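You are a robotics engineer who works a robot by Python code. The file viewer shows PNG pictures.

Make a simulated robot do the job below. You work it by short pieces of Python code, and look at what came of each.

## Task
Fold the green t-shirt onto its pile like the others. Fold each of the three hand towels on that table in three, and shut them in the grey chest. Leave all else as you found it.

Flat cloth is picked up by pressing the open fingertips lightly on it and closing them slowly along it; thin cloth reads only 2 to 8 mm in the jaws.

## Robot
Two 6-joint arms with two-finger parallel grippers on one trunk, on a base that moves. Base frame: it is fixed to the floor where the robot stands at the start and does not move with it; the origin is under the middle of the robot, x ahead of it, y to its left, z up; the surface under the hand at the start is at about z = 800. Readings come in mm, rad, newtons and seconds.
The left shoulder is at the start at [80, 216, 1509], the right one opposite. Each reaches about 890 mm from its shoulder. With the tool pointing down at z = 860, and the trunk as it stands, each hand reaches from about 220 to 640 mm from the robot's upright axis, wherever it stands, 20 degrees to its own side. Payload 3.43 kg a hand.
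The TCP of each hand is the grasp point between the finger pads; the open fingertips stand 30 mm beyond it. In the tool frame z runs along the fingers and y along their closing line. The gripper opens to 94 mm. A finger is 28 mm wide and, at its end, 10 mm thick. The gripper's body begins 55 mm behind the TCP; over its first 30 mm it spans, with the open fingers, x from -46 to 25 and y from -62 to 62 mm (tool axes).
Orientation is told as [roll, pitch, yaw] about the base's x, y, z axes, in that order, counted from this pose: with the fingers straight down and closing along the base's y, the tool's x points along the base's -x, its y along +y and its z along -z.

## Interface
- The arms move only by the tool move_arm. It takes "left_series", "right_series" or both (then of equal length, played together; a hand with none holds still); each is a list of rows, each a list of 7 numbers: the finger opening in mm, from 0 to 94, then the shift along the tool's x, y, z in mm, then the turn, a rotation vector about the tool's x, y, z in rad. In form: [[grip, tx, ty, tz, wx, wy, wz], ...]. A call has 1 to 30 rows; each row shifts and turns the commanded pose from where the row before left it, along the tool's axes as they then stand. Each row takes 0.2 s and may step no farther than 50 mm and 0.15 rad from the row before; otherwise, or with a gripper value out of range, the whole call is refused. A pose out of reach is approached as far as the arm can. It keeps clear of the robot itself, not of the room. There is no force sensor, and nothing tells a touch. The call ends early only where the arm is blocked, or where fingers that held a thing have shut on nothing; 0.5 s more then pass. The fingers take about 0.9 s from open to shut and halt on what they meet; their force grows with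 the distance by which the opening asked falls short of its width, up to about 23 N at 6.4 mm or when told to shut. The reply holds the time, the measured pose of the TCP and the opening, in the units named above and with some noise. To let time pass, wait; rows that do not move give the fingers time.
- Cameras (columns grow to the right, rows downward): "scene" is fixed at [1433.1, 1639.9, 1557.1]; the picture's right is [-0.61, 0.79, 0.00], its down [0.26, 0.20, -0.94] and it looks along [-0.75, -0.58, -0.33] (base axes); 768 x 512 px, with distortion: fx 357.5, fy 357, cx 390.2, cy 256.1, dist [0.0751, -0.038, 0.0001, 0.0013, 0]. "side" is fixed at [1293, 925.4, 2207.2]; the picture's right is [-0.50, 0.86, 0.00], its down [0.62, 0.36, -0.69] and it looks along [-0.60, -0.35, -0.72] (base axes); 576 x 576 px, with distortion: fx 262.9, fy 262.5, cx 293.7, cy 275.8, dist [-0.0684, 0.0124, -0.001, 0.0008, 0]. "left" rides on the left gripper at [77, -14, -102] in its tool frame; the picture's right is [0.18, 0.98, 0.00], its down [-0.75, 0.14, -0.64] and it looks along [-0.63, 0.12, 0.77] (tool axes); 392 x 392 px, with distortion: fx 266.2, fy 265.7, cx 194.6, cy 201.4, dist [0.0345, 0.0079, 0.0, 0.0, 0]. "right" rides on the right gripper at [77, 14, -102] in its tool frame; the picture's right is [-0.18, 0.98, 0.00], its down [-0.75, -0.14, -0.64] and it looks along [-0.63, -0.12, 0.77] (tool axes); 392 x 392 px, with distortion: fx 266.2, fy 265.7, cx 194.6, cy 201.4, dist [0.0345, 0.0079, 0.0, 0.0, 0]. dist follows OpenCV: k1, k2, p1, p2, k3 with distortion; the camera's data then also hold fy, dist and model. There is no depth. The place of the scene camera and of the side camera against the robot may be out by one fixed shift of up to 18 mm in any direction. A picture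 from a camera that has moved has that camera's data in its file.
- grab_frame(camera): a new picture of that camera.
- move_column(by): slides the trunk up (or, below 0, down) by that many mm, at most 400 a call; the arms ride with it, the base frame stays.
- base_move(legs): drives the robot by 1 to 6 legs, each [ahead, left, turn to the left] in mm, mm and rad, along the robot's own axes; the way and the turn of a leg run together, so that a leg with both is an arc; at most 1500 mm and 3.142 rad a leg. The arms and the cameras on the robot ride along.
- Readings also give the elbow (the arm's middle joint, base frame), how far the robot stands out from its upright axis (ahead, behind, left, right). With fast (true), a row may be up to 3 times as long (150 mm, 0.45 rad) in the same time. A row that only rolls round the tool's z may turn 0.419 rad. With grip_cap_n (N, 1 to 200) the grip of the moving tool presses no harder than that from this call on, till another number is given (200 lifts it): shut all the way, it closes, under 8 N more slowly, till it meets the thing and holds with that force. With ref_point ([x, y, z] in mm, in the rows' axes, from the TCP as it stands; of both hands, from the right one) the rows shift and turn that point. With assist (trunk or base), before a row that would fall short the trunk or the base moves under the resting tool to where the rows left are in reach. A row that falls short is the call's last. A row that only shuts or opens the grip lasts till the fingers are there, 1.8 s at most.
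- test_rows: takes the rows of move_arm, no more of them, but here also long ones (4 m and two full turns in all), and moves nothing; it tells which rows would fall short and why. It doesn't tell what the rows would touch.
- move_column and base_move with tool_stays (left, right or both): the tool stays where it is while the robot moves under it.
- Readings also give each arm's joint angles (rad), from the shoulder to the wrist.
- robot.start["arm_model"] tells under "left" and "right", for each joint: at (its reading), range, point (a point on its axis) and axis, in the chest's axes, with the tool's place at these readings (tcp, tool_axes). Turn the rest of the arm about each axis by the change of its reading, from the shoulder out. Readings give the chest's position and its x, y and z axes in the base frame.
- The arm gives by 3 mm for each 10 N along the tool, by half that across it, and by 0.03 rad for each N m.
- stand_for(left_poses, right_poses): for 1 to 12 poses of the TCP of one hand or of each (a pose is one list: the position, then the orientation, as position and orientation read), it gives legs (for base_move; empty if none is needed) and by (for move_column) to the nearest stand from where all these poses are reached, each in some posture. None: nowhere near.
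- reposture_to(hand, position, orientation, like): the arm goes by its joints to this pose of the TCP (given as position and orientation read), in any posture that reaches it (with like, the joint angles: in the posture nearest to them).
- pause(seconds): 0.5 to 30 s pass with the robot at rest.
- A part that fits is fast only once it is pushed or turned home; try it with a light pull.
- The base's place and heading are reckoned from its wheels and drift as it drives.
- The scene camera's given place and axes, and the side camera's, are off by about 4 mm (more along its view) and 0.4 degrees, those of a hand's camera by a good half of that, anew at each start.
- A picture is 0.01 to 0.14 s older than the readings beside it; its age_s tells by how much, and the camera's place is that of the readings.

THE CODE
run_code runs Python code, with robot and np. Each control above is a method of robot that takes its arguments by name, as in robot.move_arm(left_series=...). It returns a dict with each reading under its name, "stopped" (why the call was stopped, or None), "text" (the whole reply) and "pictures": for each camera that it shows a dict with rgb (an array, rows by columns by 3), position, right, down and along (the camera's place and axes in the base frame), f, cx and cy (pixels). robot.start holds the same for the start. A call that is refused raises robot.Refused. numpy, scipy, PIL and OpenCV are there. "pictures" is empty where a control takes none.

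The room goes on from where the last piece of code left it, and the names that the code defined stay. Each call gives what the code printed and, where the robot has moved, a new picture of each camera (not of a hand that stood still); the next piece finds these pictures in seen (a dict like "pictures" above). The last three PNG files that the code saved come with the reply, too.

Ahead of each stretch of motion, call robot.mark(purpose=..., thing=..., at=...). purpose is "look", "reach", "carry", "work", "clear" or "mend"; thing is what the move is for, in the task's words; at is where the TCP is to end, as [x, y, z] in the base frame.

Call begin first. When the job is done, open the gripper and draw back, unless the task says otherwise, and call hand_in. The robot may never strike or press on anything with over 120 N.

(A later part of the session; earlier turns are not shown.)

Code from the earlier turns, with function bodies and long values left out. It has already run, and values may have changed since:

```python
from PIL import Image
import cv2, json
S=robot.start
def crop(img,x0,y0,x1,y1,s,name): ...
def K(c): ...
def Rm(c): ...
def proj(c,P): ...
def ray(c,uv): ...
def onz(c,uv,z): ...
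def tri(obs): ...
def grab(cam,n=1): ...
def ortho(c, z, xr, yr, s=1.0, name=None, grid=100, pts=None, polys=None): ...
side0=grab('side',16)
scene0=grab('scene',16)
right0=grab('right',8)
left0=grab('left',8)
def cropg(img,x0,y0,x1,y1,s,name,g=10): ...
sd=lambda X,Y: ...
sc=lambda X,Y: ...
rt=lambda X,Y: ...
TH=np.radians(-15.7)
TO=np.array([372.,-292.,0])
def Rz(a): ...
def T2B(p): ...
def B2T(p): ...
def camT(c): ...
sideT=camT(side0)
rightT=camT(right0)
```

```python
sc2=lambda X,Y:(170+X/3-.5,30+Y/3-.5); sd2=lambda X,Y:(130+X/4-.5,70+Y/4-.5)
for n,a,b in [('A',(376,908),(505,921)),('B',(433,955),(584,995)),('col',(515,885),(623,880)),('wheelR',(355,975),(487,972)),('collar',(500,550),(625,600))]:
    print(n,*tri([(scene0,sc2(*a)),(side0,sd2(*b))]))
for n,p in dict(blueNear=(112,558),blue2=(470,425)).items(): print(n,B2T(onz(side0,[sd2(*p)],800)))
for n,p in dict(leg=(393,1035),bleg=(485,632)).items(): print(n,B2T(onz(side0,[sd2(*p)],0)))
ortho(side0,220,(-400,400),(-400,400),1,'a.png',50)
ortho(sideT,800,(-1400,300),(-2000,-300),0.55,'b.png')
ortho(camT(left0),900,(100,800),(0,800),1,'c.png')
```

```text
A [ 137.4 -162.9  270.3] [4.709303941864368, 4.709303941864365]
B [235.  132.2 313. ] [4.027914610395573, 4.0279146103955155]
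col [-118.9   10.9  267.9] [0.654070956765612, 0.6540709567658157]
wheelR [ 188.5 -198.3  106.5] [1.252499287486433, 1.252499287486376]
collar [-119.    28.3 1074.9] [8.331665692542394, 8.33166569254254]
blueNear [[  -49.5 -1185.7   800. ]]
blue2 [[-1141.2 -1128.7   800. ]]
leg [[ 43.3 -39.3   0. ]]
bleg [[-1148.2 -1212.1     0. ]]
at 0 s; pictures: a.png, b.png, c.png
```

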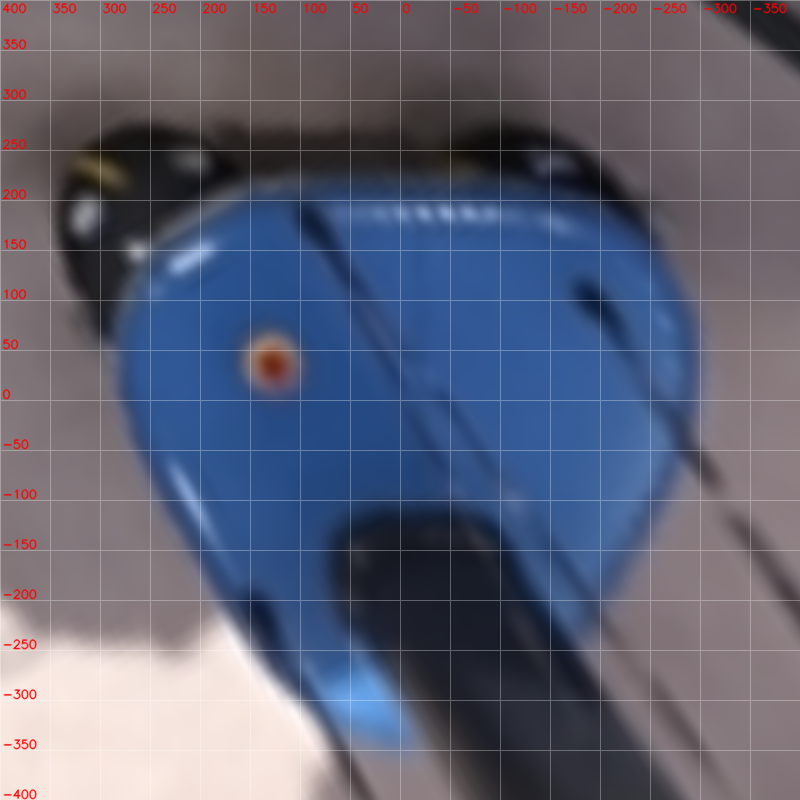

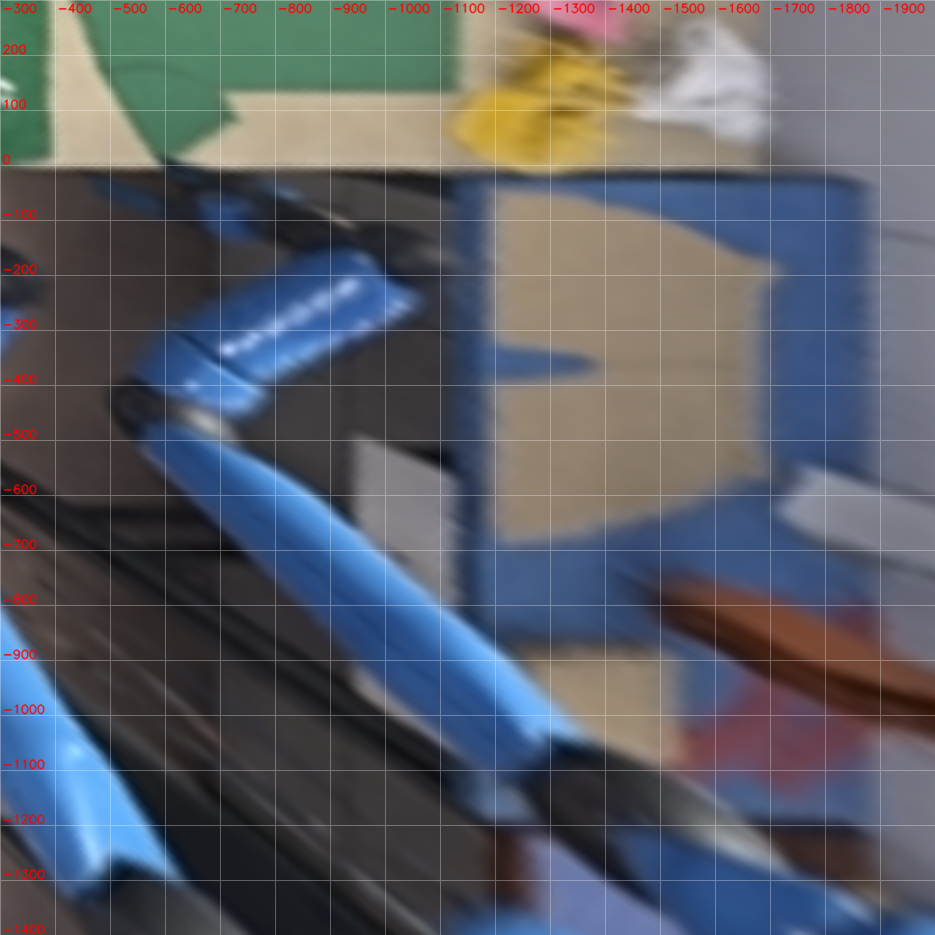

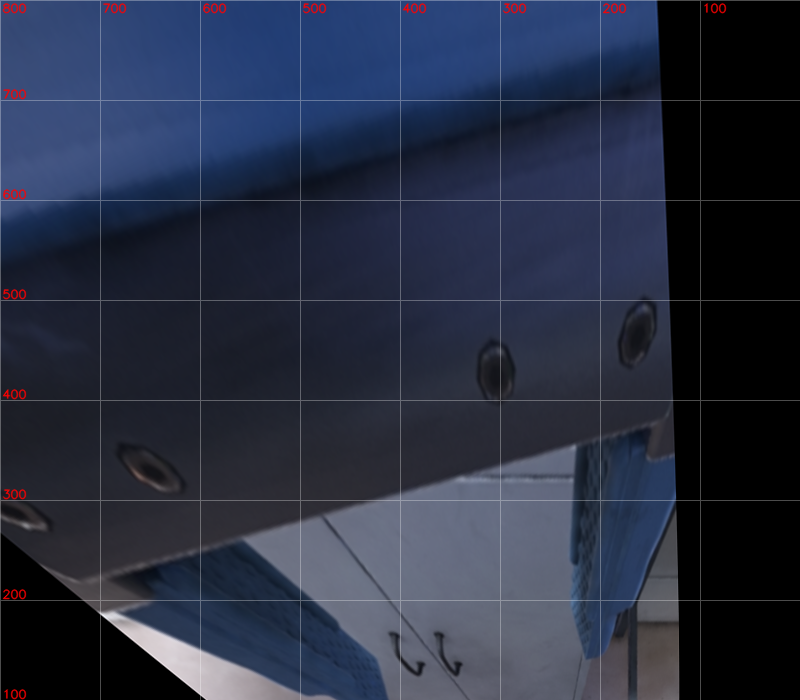

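```python
from scipy.spatial.transform import Rotation as Ro, Slerp
r=robot.grab_frame(camera='left'); print(r['text']); print(r.keys())
t=robot.test_rows(left_series=[[94,-100,0,100,0,0,0],[94,-400,0,100,0,0,0]]); print(t)
AM=S['arm_model']
def fk(h,q,full=False):
    m=AM[h]; R=np.eye(3); t=np.zeros(3); pts=[]
    for i in range(7):
        a=np.array(m['axis'][i],float); p=np.array(m['point'][i],float)
        pts.append(R@p+t)
        if np.linalg.norm(a)<.5: continue
        Ri=Ro.from_rotvec(a/np.linalg.norm(a)*(q[i]-m['at'][i])).as_matrix()
        t=R@(p-Ri@p)+t; R=R@Ri
    p=R@np.array(m['tcp'])+t; Rt=R@np.array(m['tool_axes']).T
    return (p,Rt,pts) if full else (p,Rt)
for h in ('left','right'):
    p,R,pts=fk(h,np.zeros(7),True); print(h,p,np.round(R,3).tolist(),np.array(pts))
# rods
def rodline(a1,a2,b1,b2,zs):
    n1=np.cross(*ray(scene0,[sc2(*a1),sc2(*a2)])); n2=np.cross(*ray(side0,[sd2(*b1),sd2(*b2)]))
    for z in zs:
        print(np.linalg.solve(np.array([n1,n2,[0,0,1]]),[n1@scene0['position'],n2@side0['position'],z]))
rodline((376,905),(412,312),(505,918),(545,400),[270,800,1500])
rodline((433,950),(492,420),(584,993),(621,620),[270,800,1500])
cropg(scene0['rgb'],280,120,380,360,5,'a.png',20)
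cropg(side0['rgb'],235,150,315,335,6,'b.png',20)
```

```text
taken
dict_keys(['stopped', 'text', 'taken', 'pictures'])
{'stopped': None, 'text': 'left hand would fall short: row 2 (row 2: the arm is stretched; short by 407.0 mm and 0.0 rad; no clear posture reaches the last pose from here; it does with the base 450.0 mm ahead and 0.0 to the left and the trunk moved by -150.0; with assist the robot looks for a place from which the rows are in reach)', 'left hand would fall short': 'row 2 (row 2: the arm is stretched; short by 407.0 mm and 0.0 rad; no clear posture reaches the last pose from here; it does with the base 450.0 mm ahead and 0.0 to the left and the trunk moved by -150.0; with assist the robot looks for a place from which the rows are in reach)', 'pictures': {}}
left [  79.8  215.7 -884.8] [[-1.0, -0.0, 0.0], [-0.0, 1.0, -0.0], [-0.0, -0.0, -1.0]] [[  79.7  215.8  102.1]
 [  79.7  215.8    0.2]
 [  79.7  215.8 -108.5]
 [ 116.8  215.7 -362.2]
 [  79.7  215.7 -463.8]
 [  79.8  215.7 -679.8]
 [  79.8  215.7 -749.8]]
right [  80.  -215.5 -884.8] [[-1.0, 0.0, 0.0], [0.0, 1.0, -0.0], [-0.0, -0.0, -1.0]] [[  79.7 -215.4  102.1]
 [  79.7 -215.4    0.3]
 [  79.7 -215.5 -108.5]
 [ 116.8 -215.5 -362.2]
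 [  79.7 -215.5 -463.9]
 [  79.9 -215.5 -679.8]
 [  79.9 -215.6 -749.8]]
[ 157.4 -146.5  270. ]
[122.8 -73.7 800. ]
[  77.    22.5 1500. ]
[229.9 120.3 270. ]
[106.  118.4 800. ]
[ -57.6  115.9 1500. ]
at 0 s; pictures: scene, side, a.png, b.png
```

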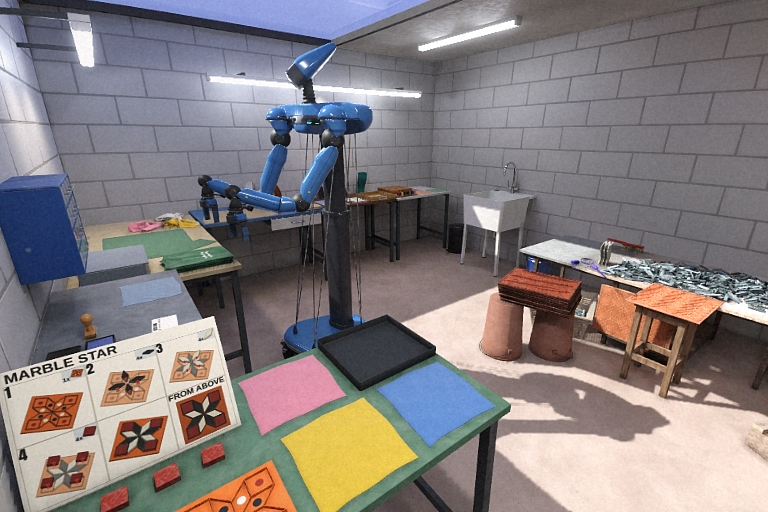

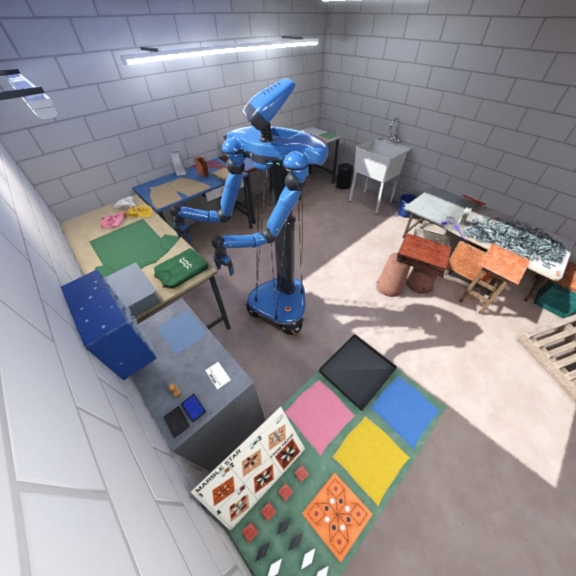

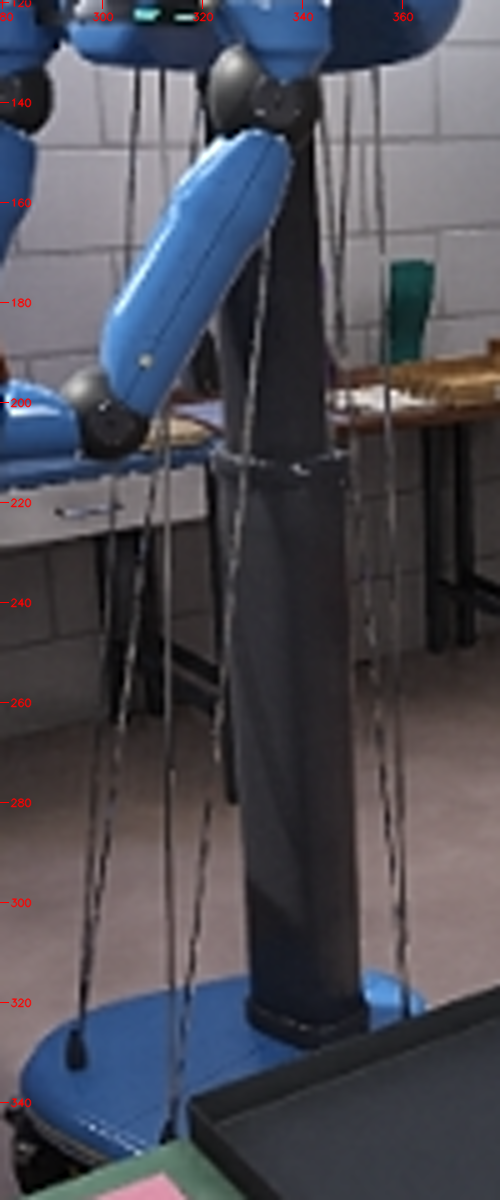

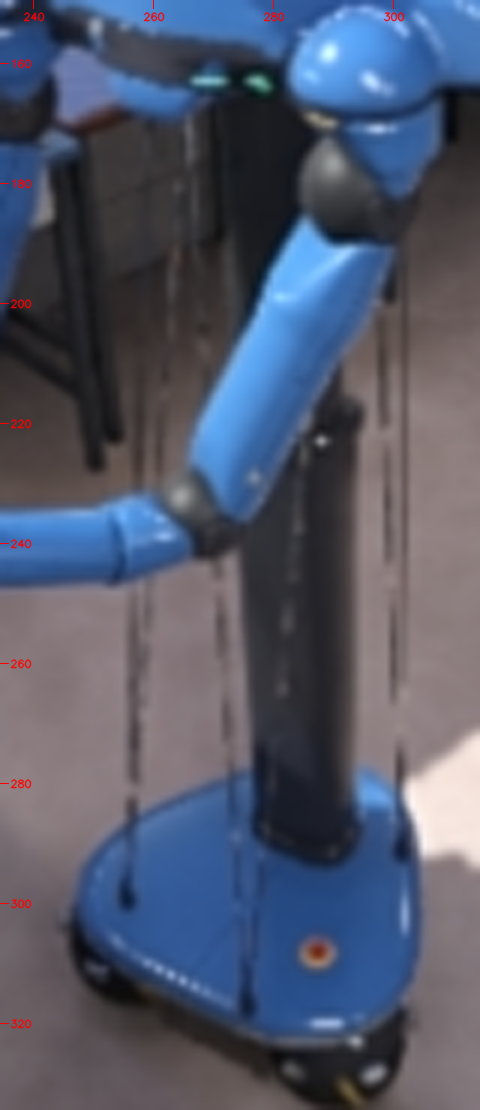

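```python
g=(np.clip(scene0['rgb']/90.,0,1)**.7*255).astype(np.uint8)
cropg(g,160,230,310,380,6,'a.png',20)
g=(np.clip(side0['rgb']/130.,0,1)**.7*255).astype(np.uint8)
cropg(g,140,170,280,340,6,'b.png',20)
lib = r'''
R0=np.diag([-1.,1.,-1.])
def ori2R(o): return Ro.from_euler('xyz',o).as_matrix()@R0
def R2ori(R): return Ro.from_matrix(R@R0.T).as_euler('xyz')
def Rtool(yaw=0,tilt=0,roll=0):
    """table-frame tool rotation; degrees. tilt>0: fingers point ahead (along yaw); roll>0: fingers point to the left"""
    return Rz(np.radians(yaw))@Ro.from_euler('y',-tilt,degrees=True).as_matrix()@Ro.from_euler('x',roll,degrees=True).as_matrix()@R0
ST={}; CMD={}; GR={'left':94.,'right':94.}
def meas(h,r=None):
    r=r or ST['r']; return B2T(r[h+'_position']), Rz(-TH)@ori2R(r[h+'_orientation'])
def basepose(r=None):
    r=r or ST['r']; x,y,a=r['robot x, y, heading']; p=B2T([x,y,0]); return np.array([p[0],p[1],a-TH])
def chest(r=None):
    r=r or ST['r']; return B2T(r['chest position']), Rz(-TH)@np.array(r['chest axes']).T
def sync(hs=('left','right')):
    for h in hs: CMD[h]=meas(h)
def show():
    r=ST['r']; b=basepose()
    print('t',r['time'],'stopped',r['stopped'],'base',b[:2],round(np.degrees(b[2]),1),'chest z',r['chest position'][2])
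    for h in ('left','right'):
        p,R=meas(h); print(' ',h,p,'rpy',np.degrees(R2ori(R)),'w',r[h+'_grip_width'],'err',p-CMD[h][0],'q',np.round(r[h+'_joint angles'],2).tolist())
def ik(h,p,R,cp,cR):
    """analytic; returns q (7), elbow, wrist in table frame, margin"""
    s=np.array([79.7,215.6 if h=='left' else -215.6,0.2]); pc=cR.T@(p-cp); Rc=cR.T@R
    w=pc-205*Rc[:,2]; d=w-s; yaw=np.arctan2(d[1],d[0]); rho=np.hypot(d[0],d[1]); D=np.linalg.norm(d)
    L1,L2=364.3,319.75; a1,a2=np.arctan2(37.1,362.4),np.arctan2(37.1,317.6)
    Dc=min(D,L1+L2-1e-3)
    g=np.arccos(np.clip((L1*L1+L2*L2-Dc*Dc)/(2*L1*L2),-1,1)); b=np.arccos(np.clip((L1*L1+Dc*Dc-L2*L2)/(2*L1*Dc),-1,1))
    up=np.arctan2(rho,-d[2])-b; q2=up-a1; q4=np.pi-g+a1+a2
    Rf=Rz(yaw)@Ro.from_euler('y',-(q2+q4)).as_matrix()
    M=Rf.T@Rc@R0.T
    A,Bb,C=Ro.from_matrix(M).as_euler('ZYZ')
    if abs(A)>2.86: A=A-np.sign(A)*np.pi; Bb=-Bb; C=(C+2*np.pi)%(2*np.pi)-np.pi
    el=s+Rz(yaw)@np.array([L1*np.sin(up),0,-L1*np.cos(up)])
    q=np.array([yaw,q2,q4,A,Bb,C])
    mg=dict(reach=(684-D)/100,q1=1.8675-abs(yaw),q2=min(q2+1.152,2.164-q2),q4=2.566-q4,q6=2.007-abs(Bb),q7=3.0-abs(C))
    return q,cR@el+cp,cR@w+cp,mg,cR@s+cp
def stand(u,v,a,z): return np.array([u,v,z],float),Rz(np.radians(a))
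def segd(a,b,c,d):
    t=np.linspace(0,1,12)[:,None]; return np.min(np.linalg.norm((a+(b-a)*t)[:,None]-(c+(d-c)*t)[None],axis=2))
def check(paths,ch=None,quiet=False):
    cp,cR=ch or chest(); out={}; links={}
    for h,P in paths.items():
        worst={};ez=1e9;links[h]=[]
        for i,(p,R,g) in enumerate(P):
            q,el,w,mg,s=ik(h,p,R,cp,cR)
            for k,v in mg.items():
                if k not in worst or v<worst[k][0]: worst[k]=(round(float(v),2),i)
            ez=min(ez,el[2]); cam=p+R@np.array([77,-14 if h=='left' else 14,-102])
            links[h].append([(s,el),(el,w),(w,p+R[:,2]*-45),(cam,cam)])
        out[h]=min(v[0] for v in worst.values())
        if not quiet: print(h,len(P),'rows',{k:v for k,v in worst.items() if v[0]<.3},'elbow z',round(ez))
    if len(links)==2:
        ds=[min(segd(*a,*b) for a in A for b in Bq) for A,Bq in zip(links['left'],links['right'])]
        out['gap']=min(ds)
        if not quiet: print('arm gap',round(min(ds)),'at',int(np.argmin(ds)))
    return out
from scipy.interpolate import PchipInterpolator, CubicSpline
def dense(h,wps,start=None,m=400,smooth=True):
    p0,Rs=start[:2] if start else CMD[h]; g0=start[2] if start else GR[h]
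    P=[p0];Rl=[Rs];G=[g0]
    for w in wps:
        P.append(np.array(w[0],float)); Rl.append(w[1] if len(w)>1 and w[1] is not None else Rl[-1]); G.append(w[2] if len(w)>2 and w[2] is not None else G[-1])
    return np.array(P),Rl,np.array(G,float)
def path(spec,step=40,rstep=.13,starts=None,smooth=True,ease=True,gstep=22):
    """spec: hand -> waypoints (p,R,grip), the same count for both hands; returns hand -> rows of (p,R,grip)"""
    D={h:dense(h,w,(starts or {}).get(h)) for h,w in spec.items()}
    n=len(next(iter(D.values()))[0])
    seg=np.zeros(n-1)
    for P,Rl,G in D.values():
        for i in range(n-1):
            seg[i]=max(seg[i],np.linalg.norm(P[i+1]-P[i])/step,Ro.from_matrix(Rl[i].T@Rl[i+1]).magnitude()/rstep,abs(G[i+1]-G[i])/gstep,1e-3)
    t=np.r_[0,np.cumsum(seg)]; N=max(1,int(np.ceil(t[-1]-1e-6)))
    for tries in range(60):
        if ease and N>=3:
            w=np.ones(N+1); w[0]=w[-1]=.5; s=np.cumsum(w)/w.sum()*t[-1]
        else: s=np.arange(1,N+1)/N*t[-1]
        s[-1]=t[-1]; s=np.minimum(s,t[-1]); out={};ok=True
        for h,(P,Rl,G) in D.items():
            pp=PchipInterpolator(t,P)(s) if smooth and n>2 else np.stack([np.interp(s,t,P[:,k]) for k in range(3)],1)
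            rr=Slerp(t,Ro.from_matrix(np.array(Rl)))(s).as_matrix(); gg=np.interp(s,t,G)
            if np.linalg.norm(np.diff(np.vstack([P[:1],pp]),axis=0),axis=1).max()>49: ok=False
            out[h]=list(zip(pp,rr,gg))
        if ok: return out
        N+=1
def cat(*ps): return {h:sum([p[h] for p in ps],[]) for h in ps[0]}
def ends(p): return {h:v[-1] for h,v in p.items()}
def torows(h,P,start=None):
    p,R=start or CMD[h]; rows=[]
    for q,Rq,g in P:
        rows.append([float(np.clip(g,0,94))]+list(map(float,R.T@(q-p)))+list(map(float,Ro.from_matrix(R.T@Rq).as_rotvec()))); p,R=q,Rq
    return rows
def test(paths):
    a={}
    n=len(next(iter(paths.values()))); k=int(np.ceil(n/30))
    for h,P in paths.items():
        Q=P[k-1::k] if k>1 else P
        if k>1 and (n%k): Q=Q+[P[-1]]
        a[h+'_series']=torows(h,Q[:30])
    print('test:',robot.test_rows(**a)['text'])
def run(paths,quiet=False,**kw):
    n=len(next(iter(paths.values()))); k=int(np.ceil(n/30)); sz=int(np.ceil(n/k))
    for i in range(0,n,sz):
        r=robot.move_arm(**{h+'_series':torows(h,P[i:i+sz]) for h,P in paths.items()},**kw); ST['r']=r
        for h,P in paths.items():
            e=P[i:i+sz][-1]; CMD[h]=(e[0].copy(),e[1].copy()); GR[h]=e[2]
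        if r['stopped']:
            show(); print(r['text']); sync(list(paths)); raise RuntimeError('stopped: '+str(r['stopped']))
    if not quiet: show()
    return r
def leg(a,b):
    d=(Rz(-a[2])@np.array([b[0]-a[0],b[1]-a[1],0]))[:2]; th=b[2]-a[2]
    if abs(th)>1e-4:
        V=np.array([[np.sin(th),-(1-np.cos(th))],[1-np.cos(th),np.sin(th)]])/th; d=np.linalg.solve(V,d)
    return [float(d[0]),float(d[1]),float(th)]
def drive(*goals,**kw):
    a=basepose(); legs=[]
    for g in goals:
        b=np.array([g[0],g[1],np.radians(g[2])]); legs.append(leg(a,b)); a=b
    ST['r']=robot.base_move(legs=legs,**kw); sync(); show()
def column(z,**kw):
    ST['r']=robot.move_column(by=float(z-ST['r']['chest position'][2]),**kw); sync(); show()
def mark(purpose,thing,at): robot.mark(purpose=purpose,thing=thing,at=[round(float(x)) for x in T2B(at)])
def cam(name,n=4): return camT(grab(name,n))
'''
exec(lib); ST['r']=S; sync(); show()
for h in CMD: print(np.round(ik(h,*CMD[h],*chest())[0],2).tolist())
```

```text
t 0.0 stopped None base [-435.2  180.7] 15.8 chest z 1508.4
  left [  64.9  281.8 1063.1] rpy [ 0.1  0.  15.8] w 94.1 err [0. 0. 0.] q [-0.53, 0.44, 0.0, 1.47, -0.0, -1.91, 0.53]
  right [  90.7 -199.5 1066.4] rpy [ 0.   0.  15.7] w 94.1 err [0. 0. 0.] q [0.73, 0.28, 0.0, 1.74, 0.0, -2.01, -0.73]
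[-0.53, 0.44, 1.47, -0.0, 1.91, 0.53]
[-0.73, 0.28, 1.73, -0.0, 2.01, 0.73]
at 0 s; pictures: a.png, b.png
```

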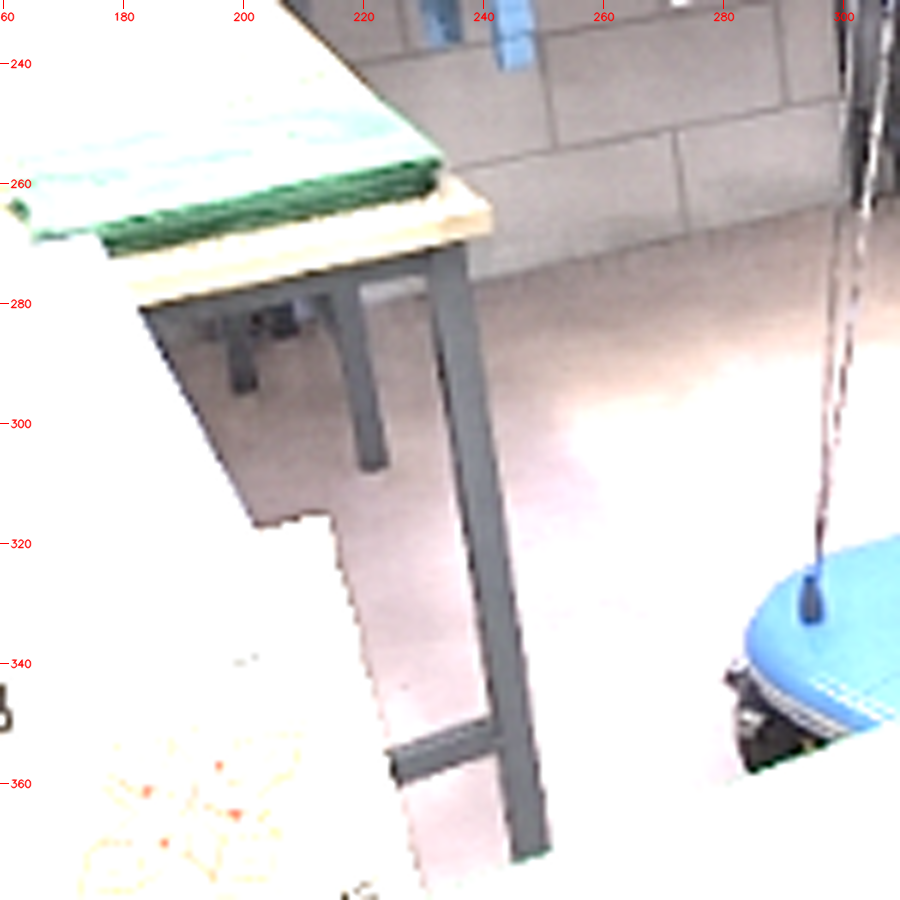

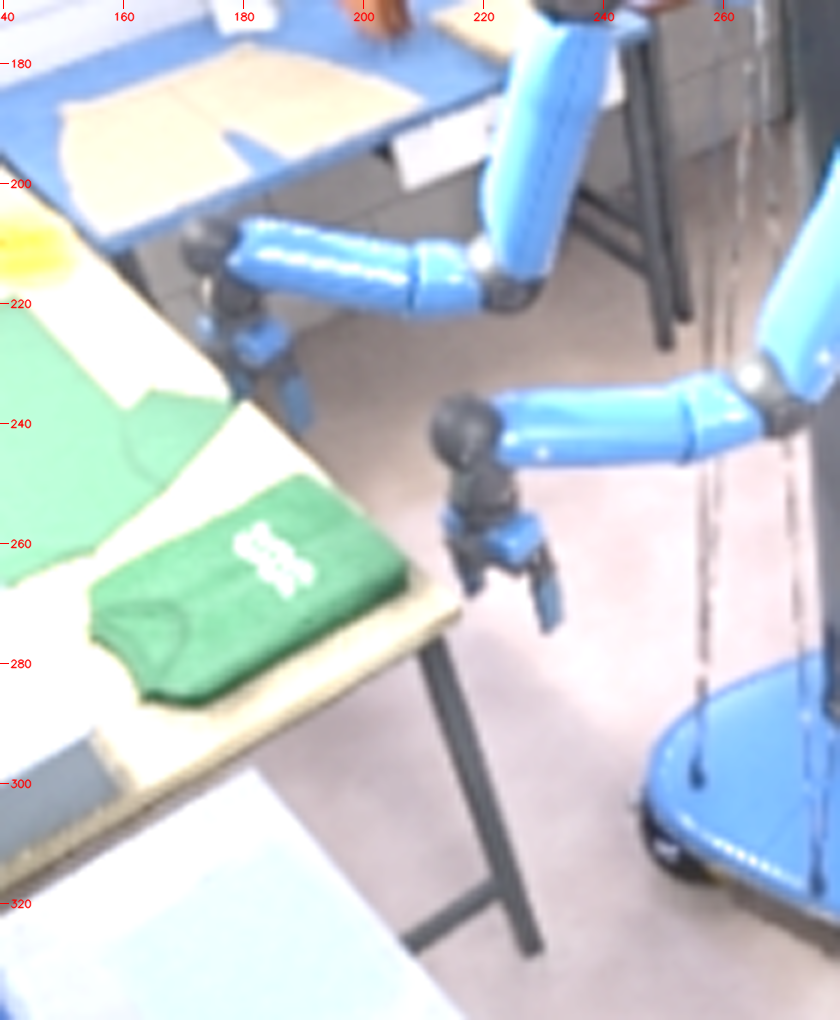

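```python
print('blue leg',B2T(onz(scene0,[(221.5,307.5)],0)))
def arcw(a,b,z0,z1,hfrac=.85,n=8,R=None,Rb=None,g=None):
    a=np.array(a,float);b=np.array(b,float);r=np.linalg.norm(b-a)/2;W=[]
    for i in range(1,n+1):
        t=i/n; ph=np.pi*t; s=.5*t+.5*(1-np.cos(ph))/2; hh=np.sin(ph)*hfrac*r
        Rr=None if R is None else Slerp([0,1],Ro.from_matrix([R,R if Rb is None else Rb]))(t).as_matrix()
        W.append((np.r_[a+(b-a)*s,z0+(z1-z0)*t+hh],Rr,g))
    return W
for H in (1509,1470,1440):
    st={'left':(np.array([45,-615,830.]),Rtool(),0),'right':(np.array([150,-1095,830.]),Rtool(),0)}
    P=path({'left':arcw((45,-615),(449,-615),830,838,R=Rtool(),Rb=Rtool(0,10)),'right':arcw((150,-1095),(344,-1095),830,838,R=Rtool())},starts=st)
    print(H,check(P,stand(-200,-800,0,H)))
mark('reach','green t-shirt',(200,-850,1063))
drive((-200,-800,0))
```

```text
blue leg [[  -50.4 -1196.7     0. ]]
left 16 rows {'reach': (-0.27, 15), 'q6': (0.21, 7)} elbow z 1145
right 16 rows {'reach': (0.21, 15)} elbow z 1145
arm gap 423 at 3
1509 {'left': -0.27, 'right': 0.21, 'gap': np.float64(423.24633341163144)}
left 16 rows {'reach': (-0.02, 15), 'q6': (0.08, 6)} elbow z 1106
right 16 rows {'q6': (0.28, 7)} elbow z 1106
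arm gap 417 at 2
1470 {'left': -0.02, 'right': 0.28, 'gap': np.float64(416.838006578229)}
left 16 rows {'reach': (0.16, 15), 'q6': (-0.02, 6)} elbow z 1076
right 16 rows {'q6': (0.19, 6)} elbow z 1076
arm gap 412 at 2
1440 {'left': -0.02, 'right': 0.19, 'gap': np.float64(412.11227341812145)}
t 6.3 stopped None base [-203.8 -814.4] -0.4 chest z 1508.4
  left [ 310.3 -857.5 1063. ] rpy [ 0.   0.  -0.5] w 94.1 err [0. 0. 0.] q [-0.53, 0.44, 0.0, 1.47, -0.0, -1.91, 0.53]
  right [  200.1 -1326.9  1066.6] rpy [-0.1  0.  -0.6] w 94.1 err [0. 0. 0.] q [0.73, 0.28, 0.0, 1.74, 0.0, -2.01, -0.73]
at 6 s; pictures: scene, right, left, side
```

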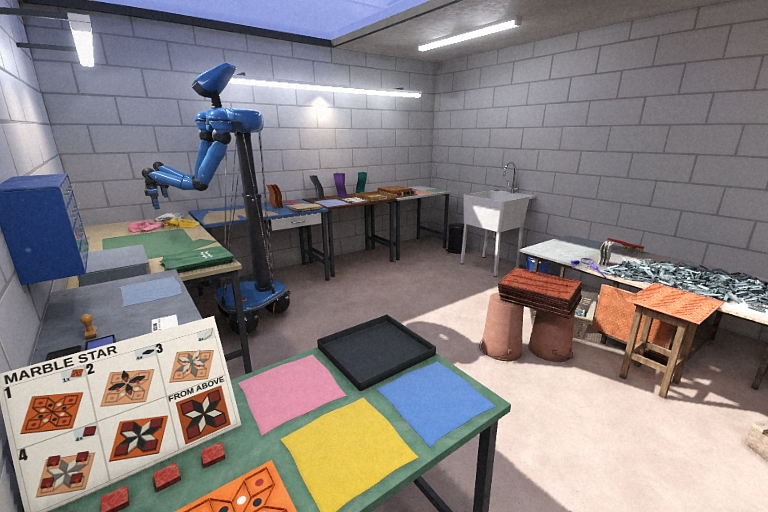

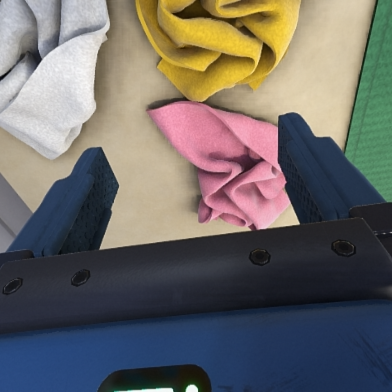

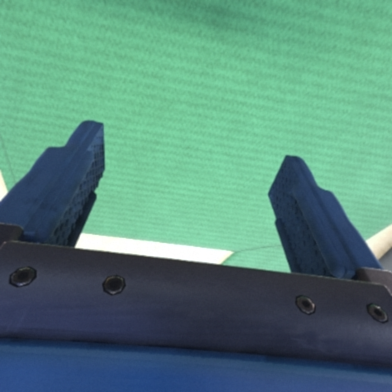

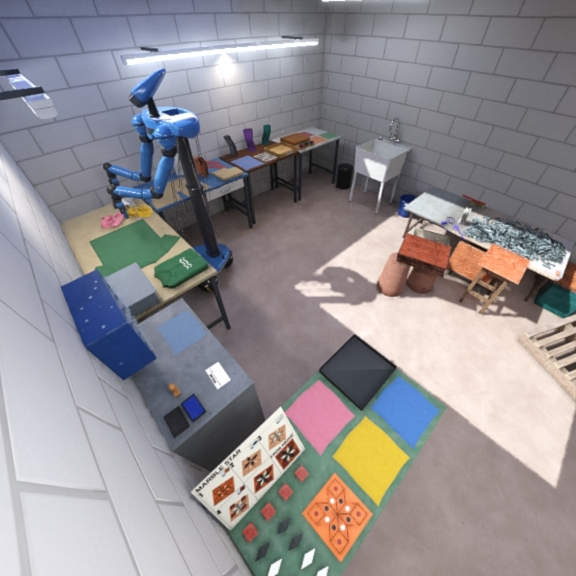

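```python
L1=cam('left',6);R1=cam('right',6)
ortho(L1,802,(150,800),(-1250,-450),1.2,'a.png',50)
ortho(R1,802,(50,700),(-1750,-1000),1.2,'b.png',50)
im=cv2.resize(R1['rgb'][:260],None,fx=3,fy=3,interpolation=cv2.INTER_CUBIC)[::-1,::-1]; Image.fromarray(im).save('c.png')
```

```text
at 6 s; pictures: a.png, b.png, c.png
```

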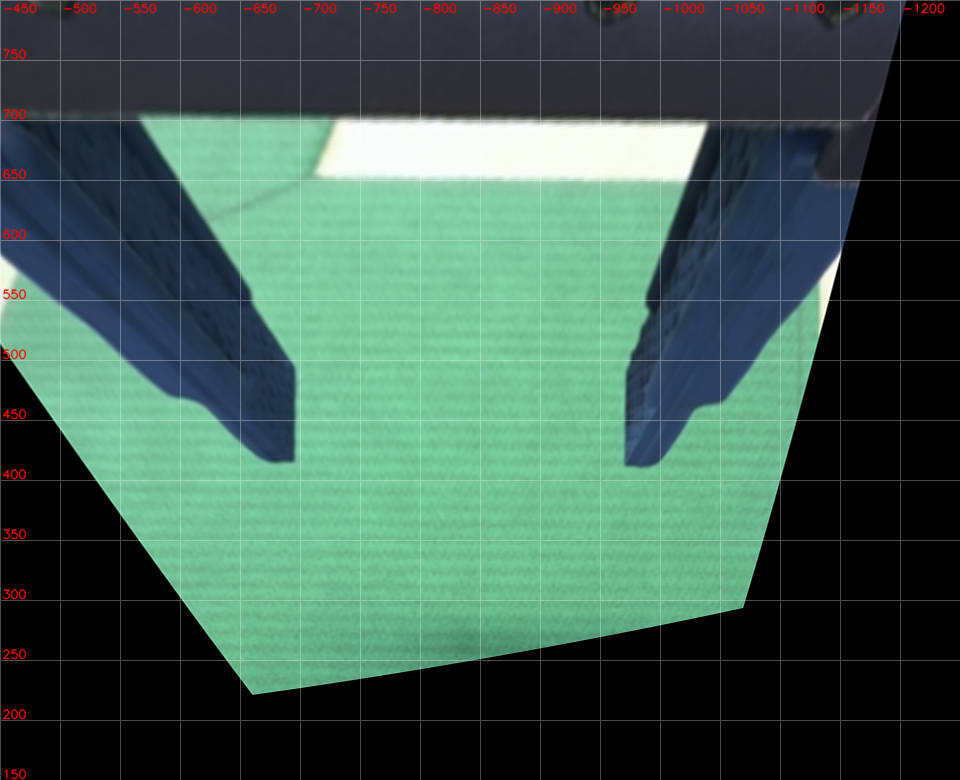

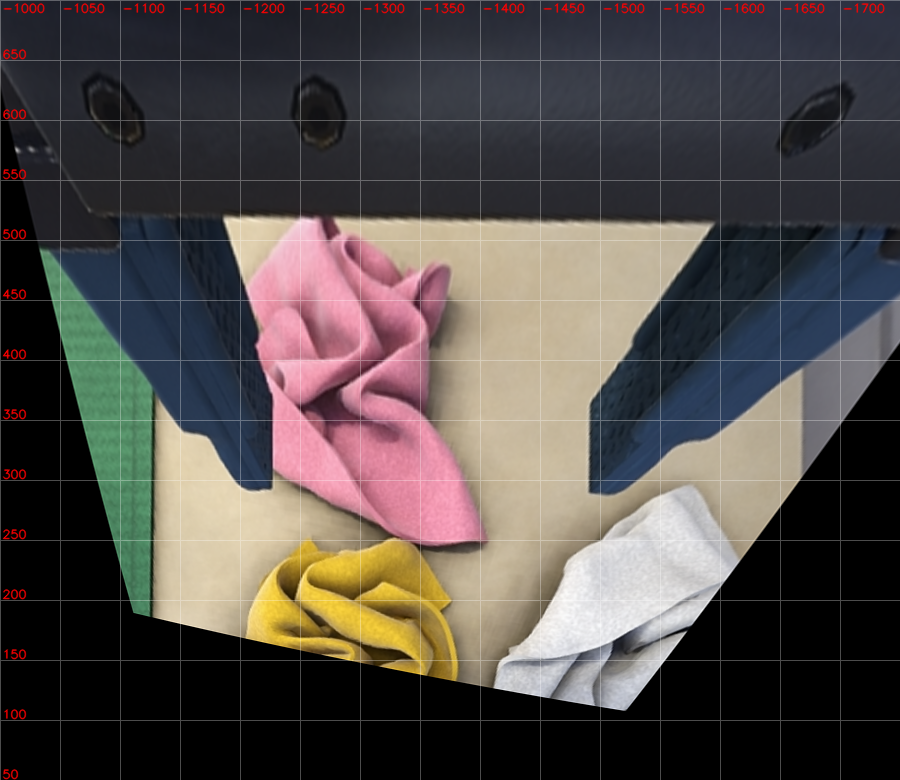

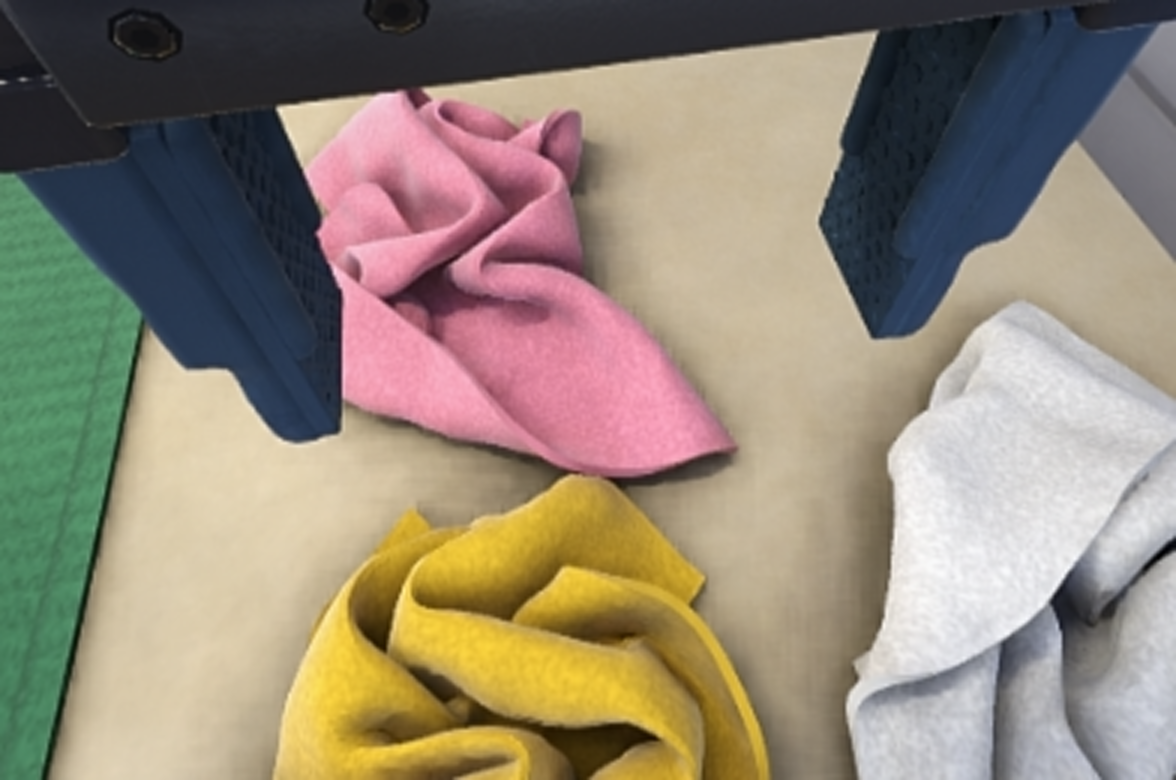

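```python
mark('reach','green t-shirt',(45,-625,940))
column(1430)
P=path({'left':[((45,-625,935),Rtool(),50)],'right':[((140,-1095,935),Rtool(),50)]})
print(check(P)); test(P)
```

```text
t 7.9 stopped None base [-203.7 -814.5] -0.4 chest z 1430.1
  left [ 310.9 -859.   985.6] rpy [ 0.1  0.  -0.5] w 94.1 err [0. 0. 0.] q [-0.53, 0.44, 0.0, 1.47, -0.0, -1.92, 0.53]
  right [  200.3 -1327.6   988.4] rpy [ 0.   0.  -0.6] w 94.1 err [0. 0. 0.] q [0.73, 0.28, 0.0, 1.74, 0.0, -2.01, -0.73]
left 10 rows {'q4': (0.22, 9), 'q6': (0.0, 3)} elbow z 1066
right 10 rows {'q6': (-0.01, 2)} elbow z 1066
arm gap 349 at 2
{'left': 0.0, 'right': -0.01, 'gap': np.float64(348.8400214024487)}
test: every row is in reach
at 8 s; pictures: scene, right, left, side
```

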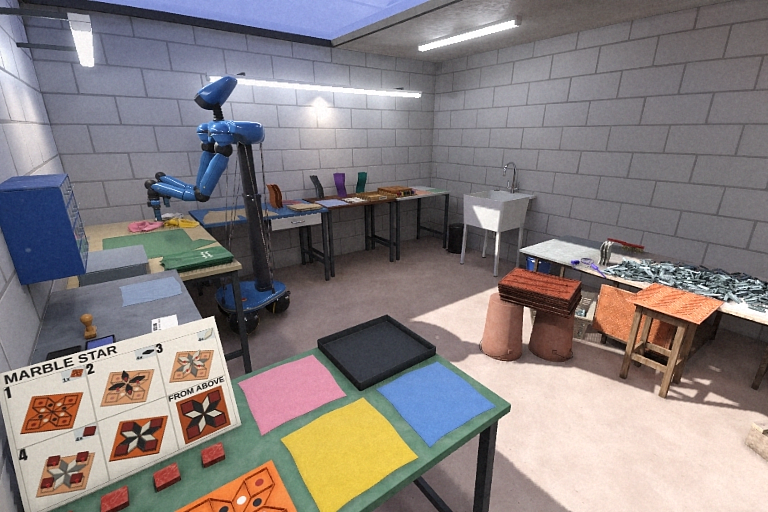

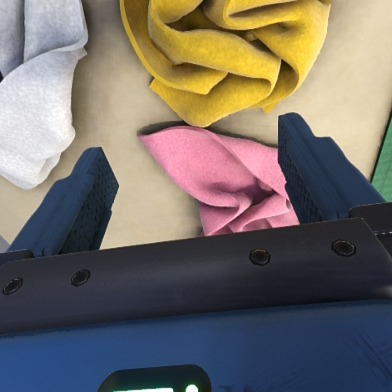

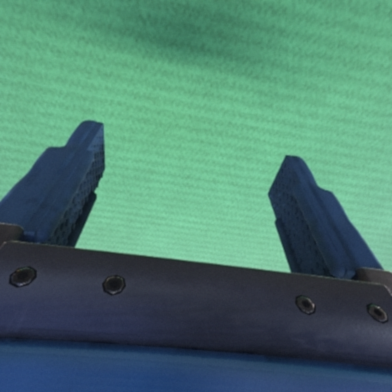

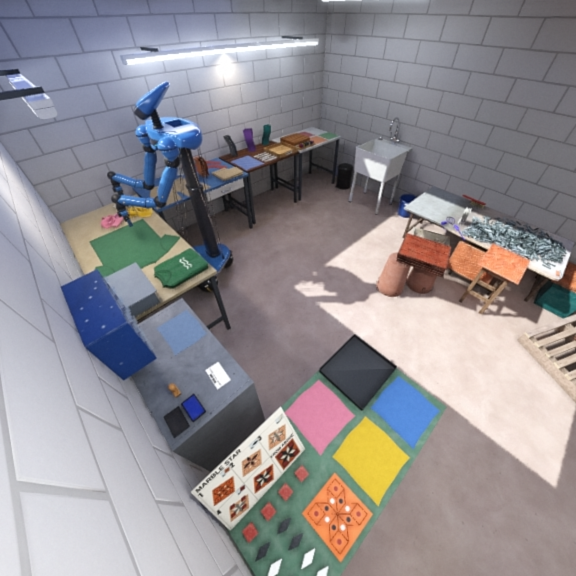

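```python
L2=cam('left',4);R2=cam('right',6)
P=path({'left':[((130,-690,965),Rtool(),70),((45,-625,935),Rtool(),50)],'right':[((160,-1160,962),Rtool(),70),((140,-1095,935),Rtool(),50)]})
print(check(P)); run(P)
L3=cam('left',6);R3=cam('right',6)
ortho(L3,802,(-50,300),(-850,-400),2,'a.png',25)
ortho(R3,802,(30,380),(-1330,-880),2,'b.png',25)
```

```text
left 10 rows {'q4': (0.22, 9), 'q6': (-0.04, 3)} elbow z 1066
right 10 rows {'q6': (-0.04, 2)} elbow z 1066
arm gap 354 at 2
{'left': -0.04, 'right': -0.04, 'gap': np.float64(354.4622559532102)}
t 9.1 stopped None base [-203.7 -814.6] -0.4 chest z 1430.1
  left [ 267.6 -815.   983.1] rpy [ 0.1  0.  -0.5] w 88.1 err [ 222.6 -190.    48.1] q [-0.5, 0.28, 0.0, 1.71, -0.0, -1.99, 0.5]
  right [  197.6 -1313.4   985.4] rpy [-0.3 -0.4 -0.6] w 88.1 err [  57.6 -218.4   50.4] q [0.71, 0.24, 0.0, 1.78, 0.0, -2.01, -0.71]
at 9 s; pictures: scene, right, left, side, a.png, b.png
```

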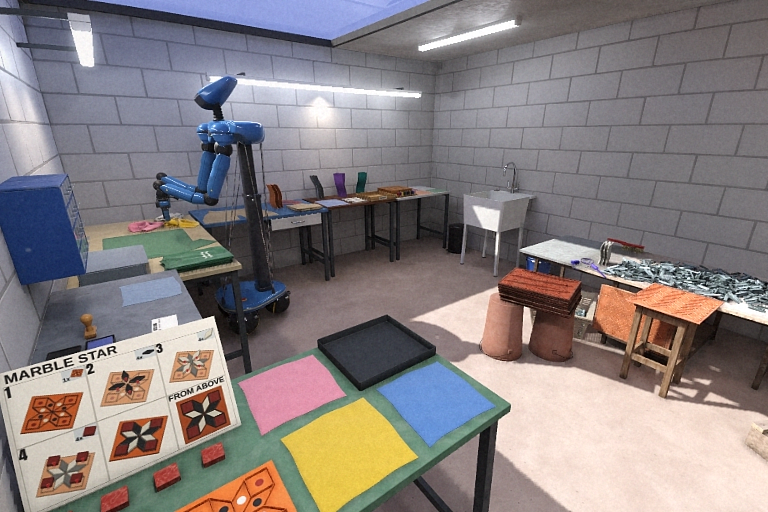

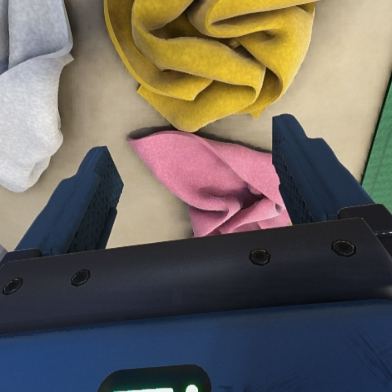

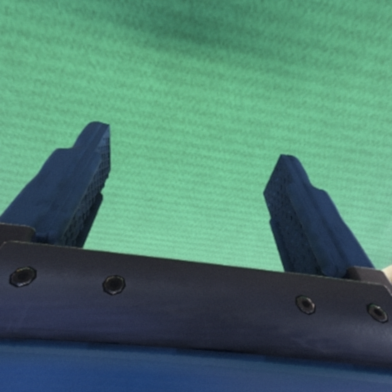

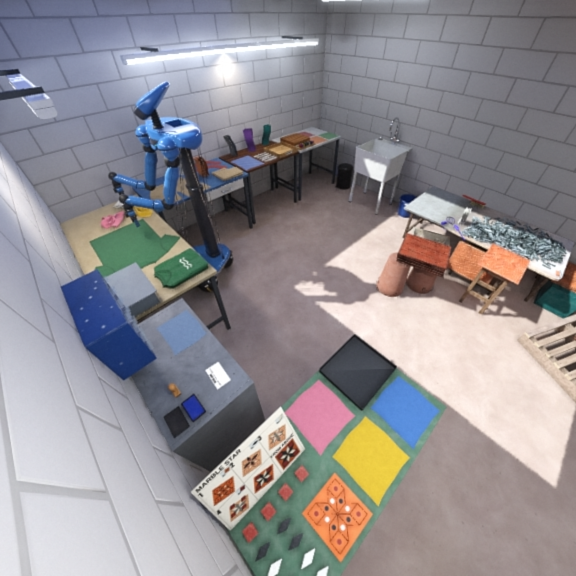

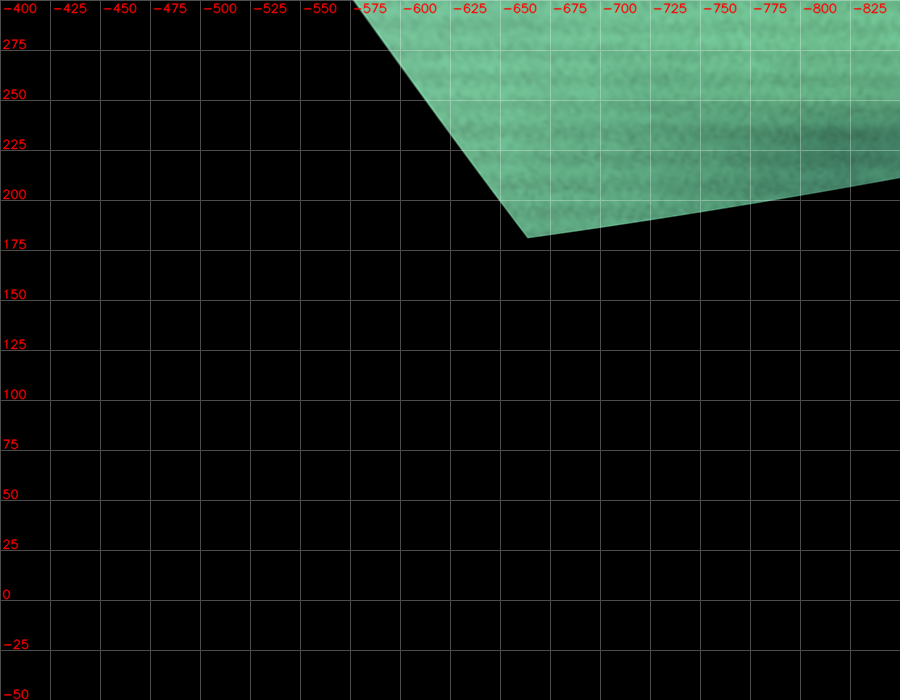

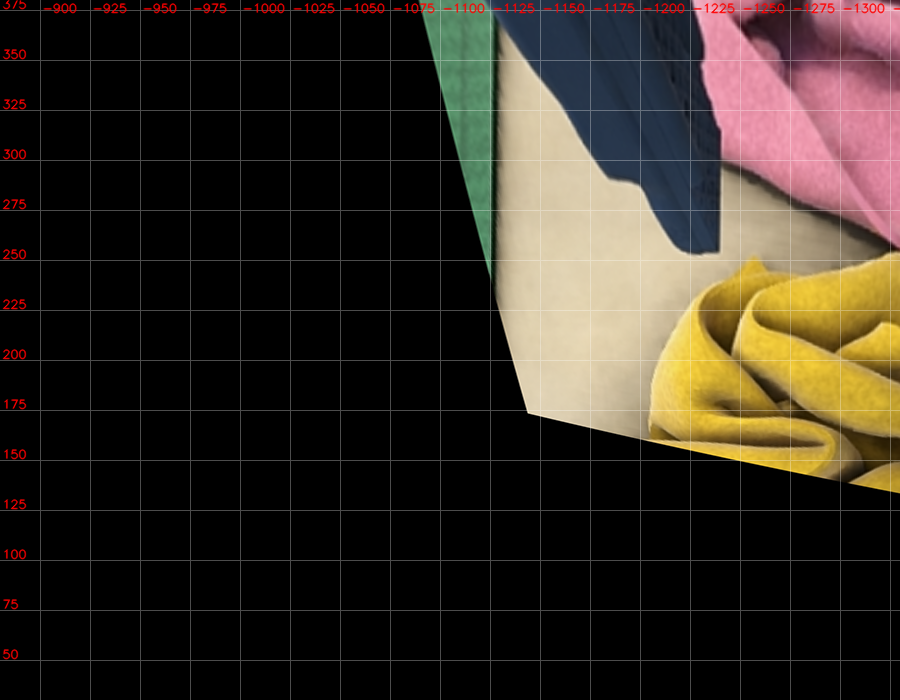

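```python
print(ST['r']['text']); print([k for k in ST['r'].keys()])
```

```text
time: 9.1
left_position: [409.1, -1149.0, 983.1]
left_orientation: [0.002, 0.0, -0.283]
left_grip_width: 88.1
left_joint angles: [-0.499, 0.281, 0.0, 1.712, -0.002, -1.993, 0.501]
left_elbow: [193.0, -934.0, 1092.0]
right_position: [206.8, -1609.9, 985.4]
right_orientation: [-0.005, -0.007, -0.284]
right_grip_width: 88.1
right_joint angles: [0.714, 0.239, 0.0, 1.778, 0.0, -2.009, -0.712]
right_elbow: [41.0, -1354.0, 1087.0]
right hand out of reach, approached as far as the arm can: row 2 (row 2: joint 5 at its end (1 is at the shoulder); short by 30.0 mm and 0.0 rad)
left joints allow a turn about the tool's z of: [3.491, -2.443]
right joints allow a turn about the tool's z of: [3.665, -2.269]
trunk travel left (down, up): [-762.0, 78.0]
robot x, y, heading: [-44.5, -1021.1, -0.281]
stands out: [520.0, 360.0, 340.0, 550.0]
chest position: [-40.4, -1022.9, 1430.1]
chest axes: [[0.9599, -0.2803, -0.0004], [0.2803, 0.9599, 0.0001], [0.0003, -0.0002, 1.0]]
['stopped', 'text', 'time', 'left_position', 'left_orientation', 'left_grip_width', 'left_joint angles', 'left_elbow', 'right_position', 'right_orientation', 'right_grip_width', 'right_joint angles', 'right_elbow', 'right hand out of reach, approached as far as the arm can', "left joints allow a turn about the tool's z of", "right joints allow a turn about the tool's z of", 'trunk travel left (down, up)', 'robot x, y, heading', 'stands out', 'chest position', 'chest axes', 'pictures']
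at 9 s; pictures: none, as the robot has not moved
```

```python
def run(paths,quiet=False,force=False,**kw):
    c=check(paths,quiet=True)
    if not force and (min(c[h] for h in paths)<0.0 or c.get('gap',999)<105):
        check(paths); raise RuntimeError('not run: margins '+str(c))
    n=len(next(iter(paths.values()))); k=int(np.ceil(n/30)); sz=int(np.ceil(n/k))
    for i in range(0,n,sz):
        r=robot.move_arm(**{h+'_series':torows(h,P[i:i+sz]) for h,P in paths.items()},**kw); ST['r']=r
        for h,P in paths.items():
            e=P[i:i+sz][-1]; CMD[h]=(e[0].copy(),e[1].copy()); GR[h]=e[2]
        odd=[k for k in r if 'out of reach' in k or 'short' in k]
        if r['stopped'] or odd:
            show(); print(r['text']); sync(list(paths)); raise RuntimeError('stopped: '+str(r['stopped'])+str(odd))
    if not quiet: show()
    return r
sync(); GR.update(left=88.,right=88.)
P=path({'left':[((190,-740,965),Rtool(0,7),70),((45,-625,925),Rtool(0,2),50)],'right':[((180,-1225,968),Rtool(0,7),70),((140,-1095,925),Rtool(0,2),50)]})
print(check(P)); run(P)
L3=cam('left',6);R3=cam('right',6)
ortho(L3,802,(-50,300),(-850,-400),2,'a.png',25)
ortho(R3,802,(30,380),(-1330,-880),2,'b.png',25)
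```

```text
left 9 rows {'q4': (0.24, 8), 'q6': (0.02, 0)} elbow z 1066
right 9 rows {'q6': (0.01, 0)} elbow z 1066
arm gap 355 at 2
{'left': 0.02, 'right': 0.01, 'gap': np.float64(355.3744672526467)}
t 11.7 stopped None base [-203.7 -814.5] -0.4 chest z 1430.1
  left [  44.4 -625.6  924.9] rpy [ 0.1 -2.   0. ] w 48.8 err [-0.6 -0.6 -0.1] q [-0.16, -0.56, 0.0, 2.33, -0.01, -1.74, 0.16]
  right [  139.2 -1094.8   925.2] rpy [ 0.2 -2.1 -0.2] w 48.8 err [-0.8  0.2  0.2] q [0.24, -0.25, 0.0, 2.12, 0.01, -1.84, -0.24]
at 12 s; pictures: scene, right, left, side, a.png, b.png
```

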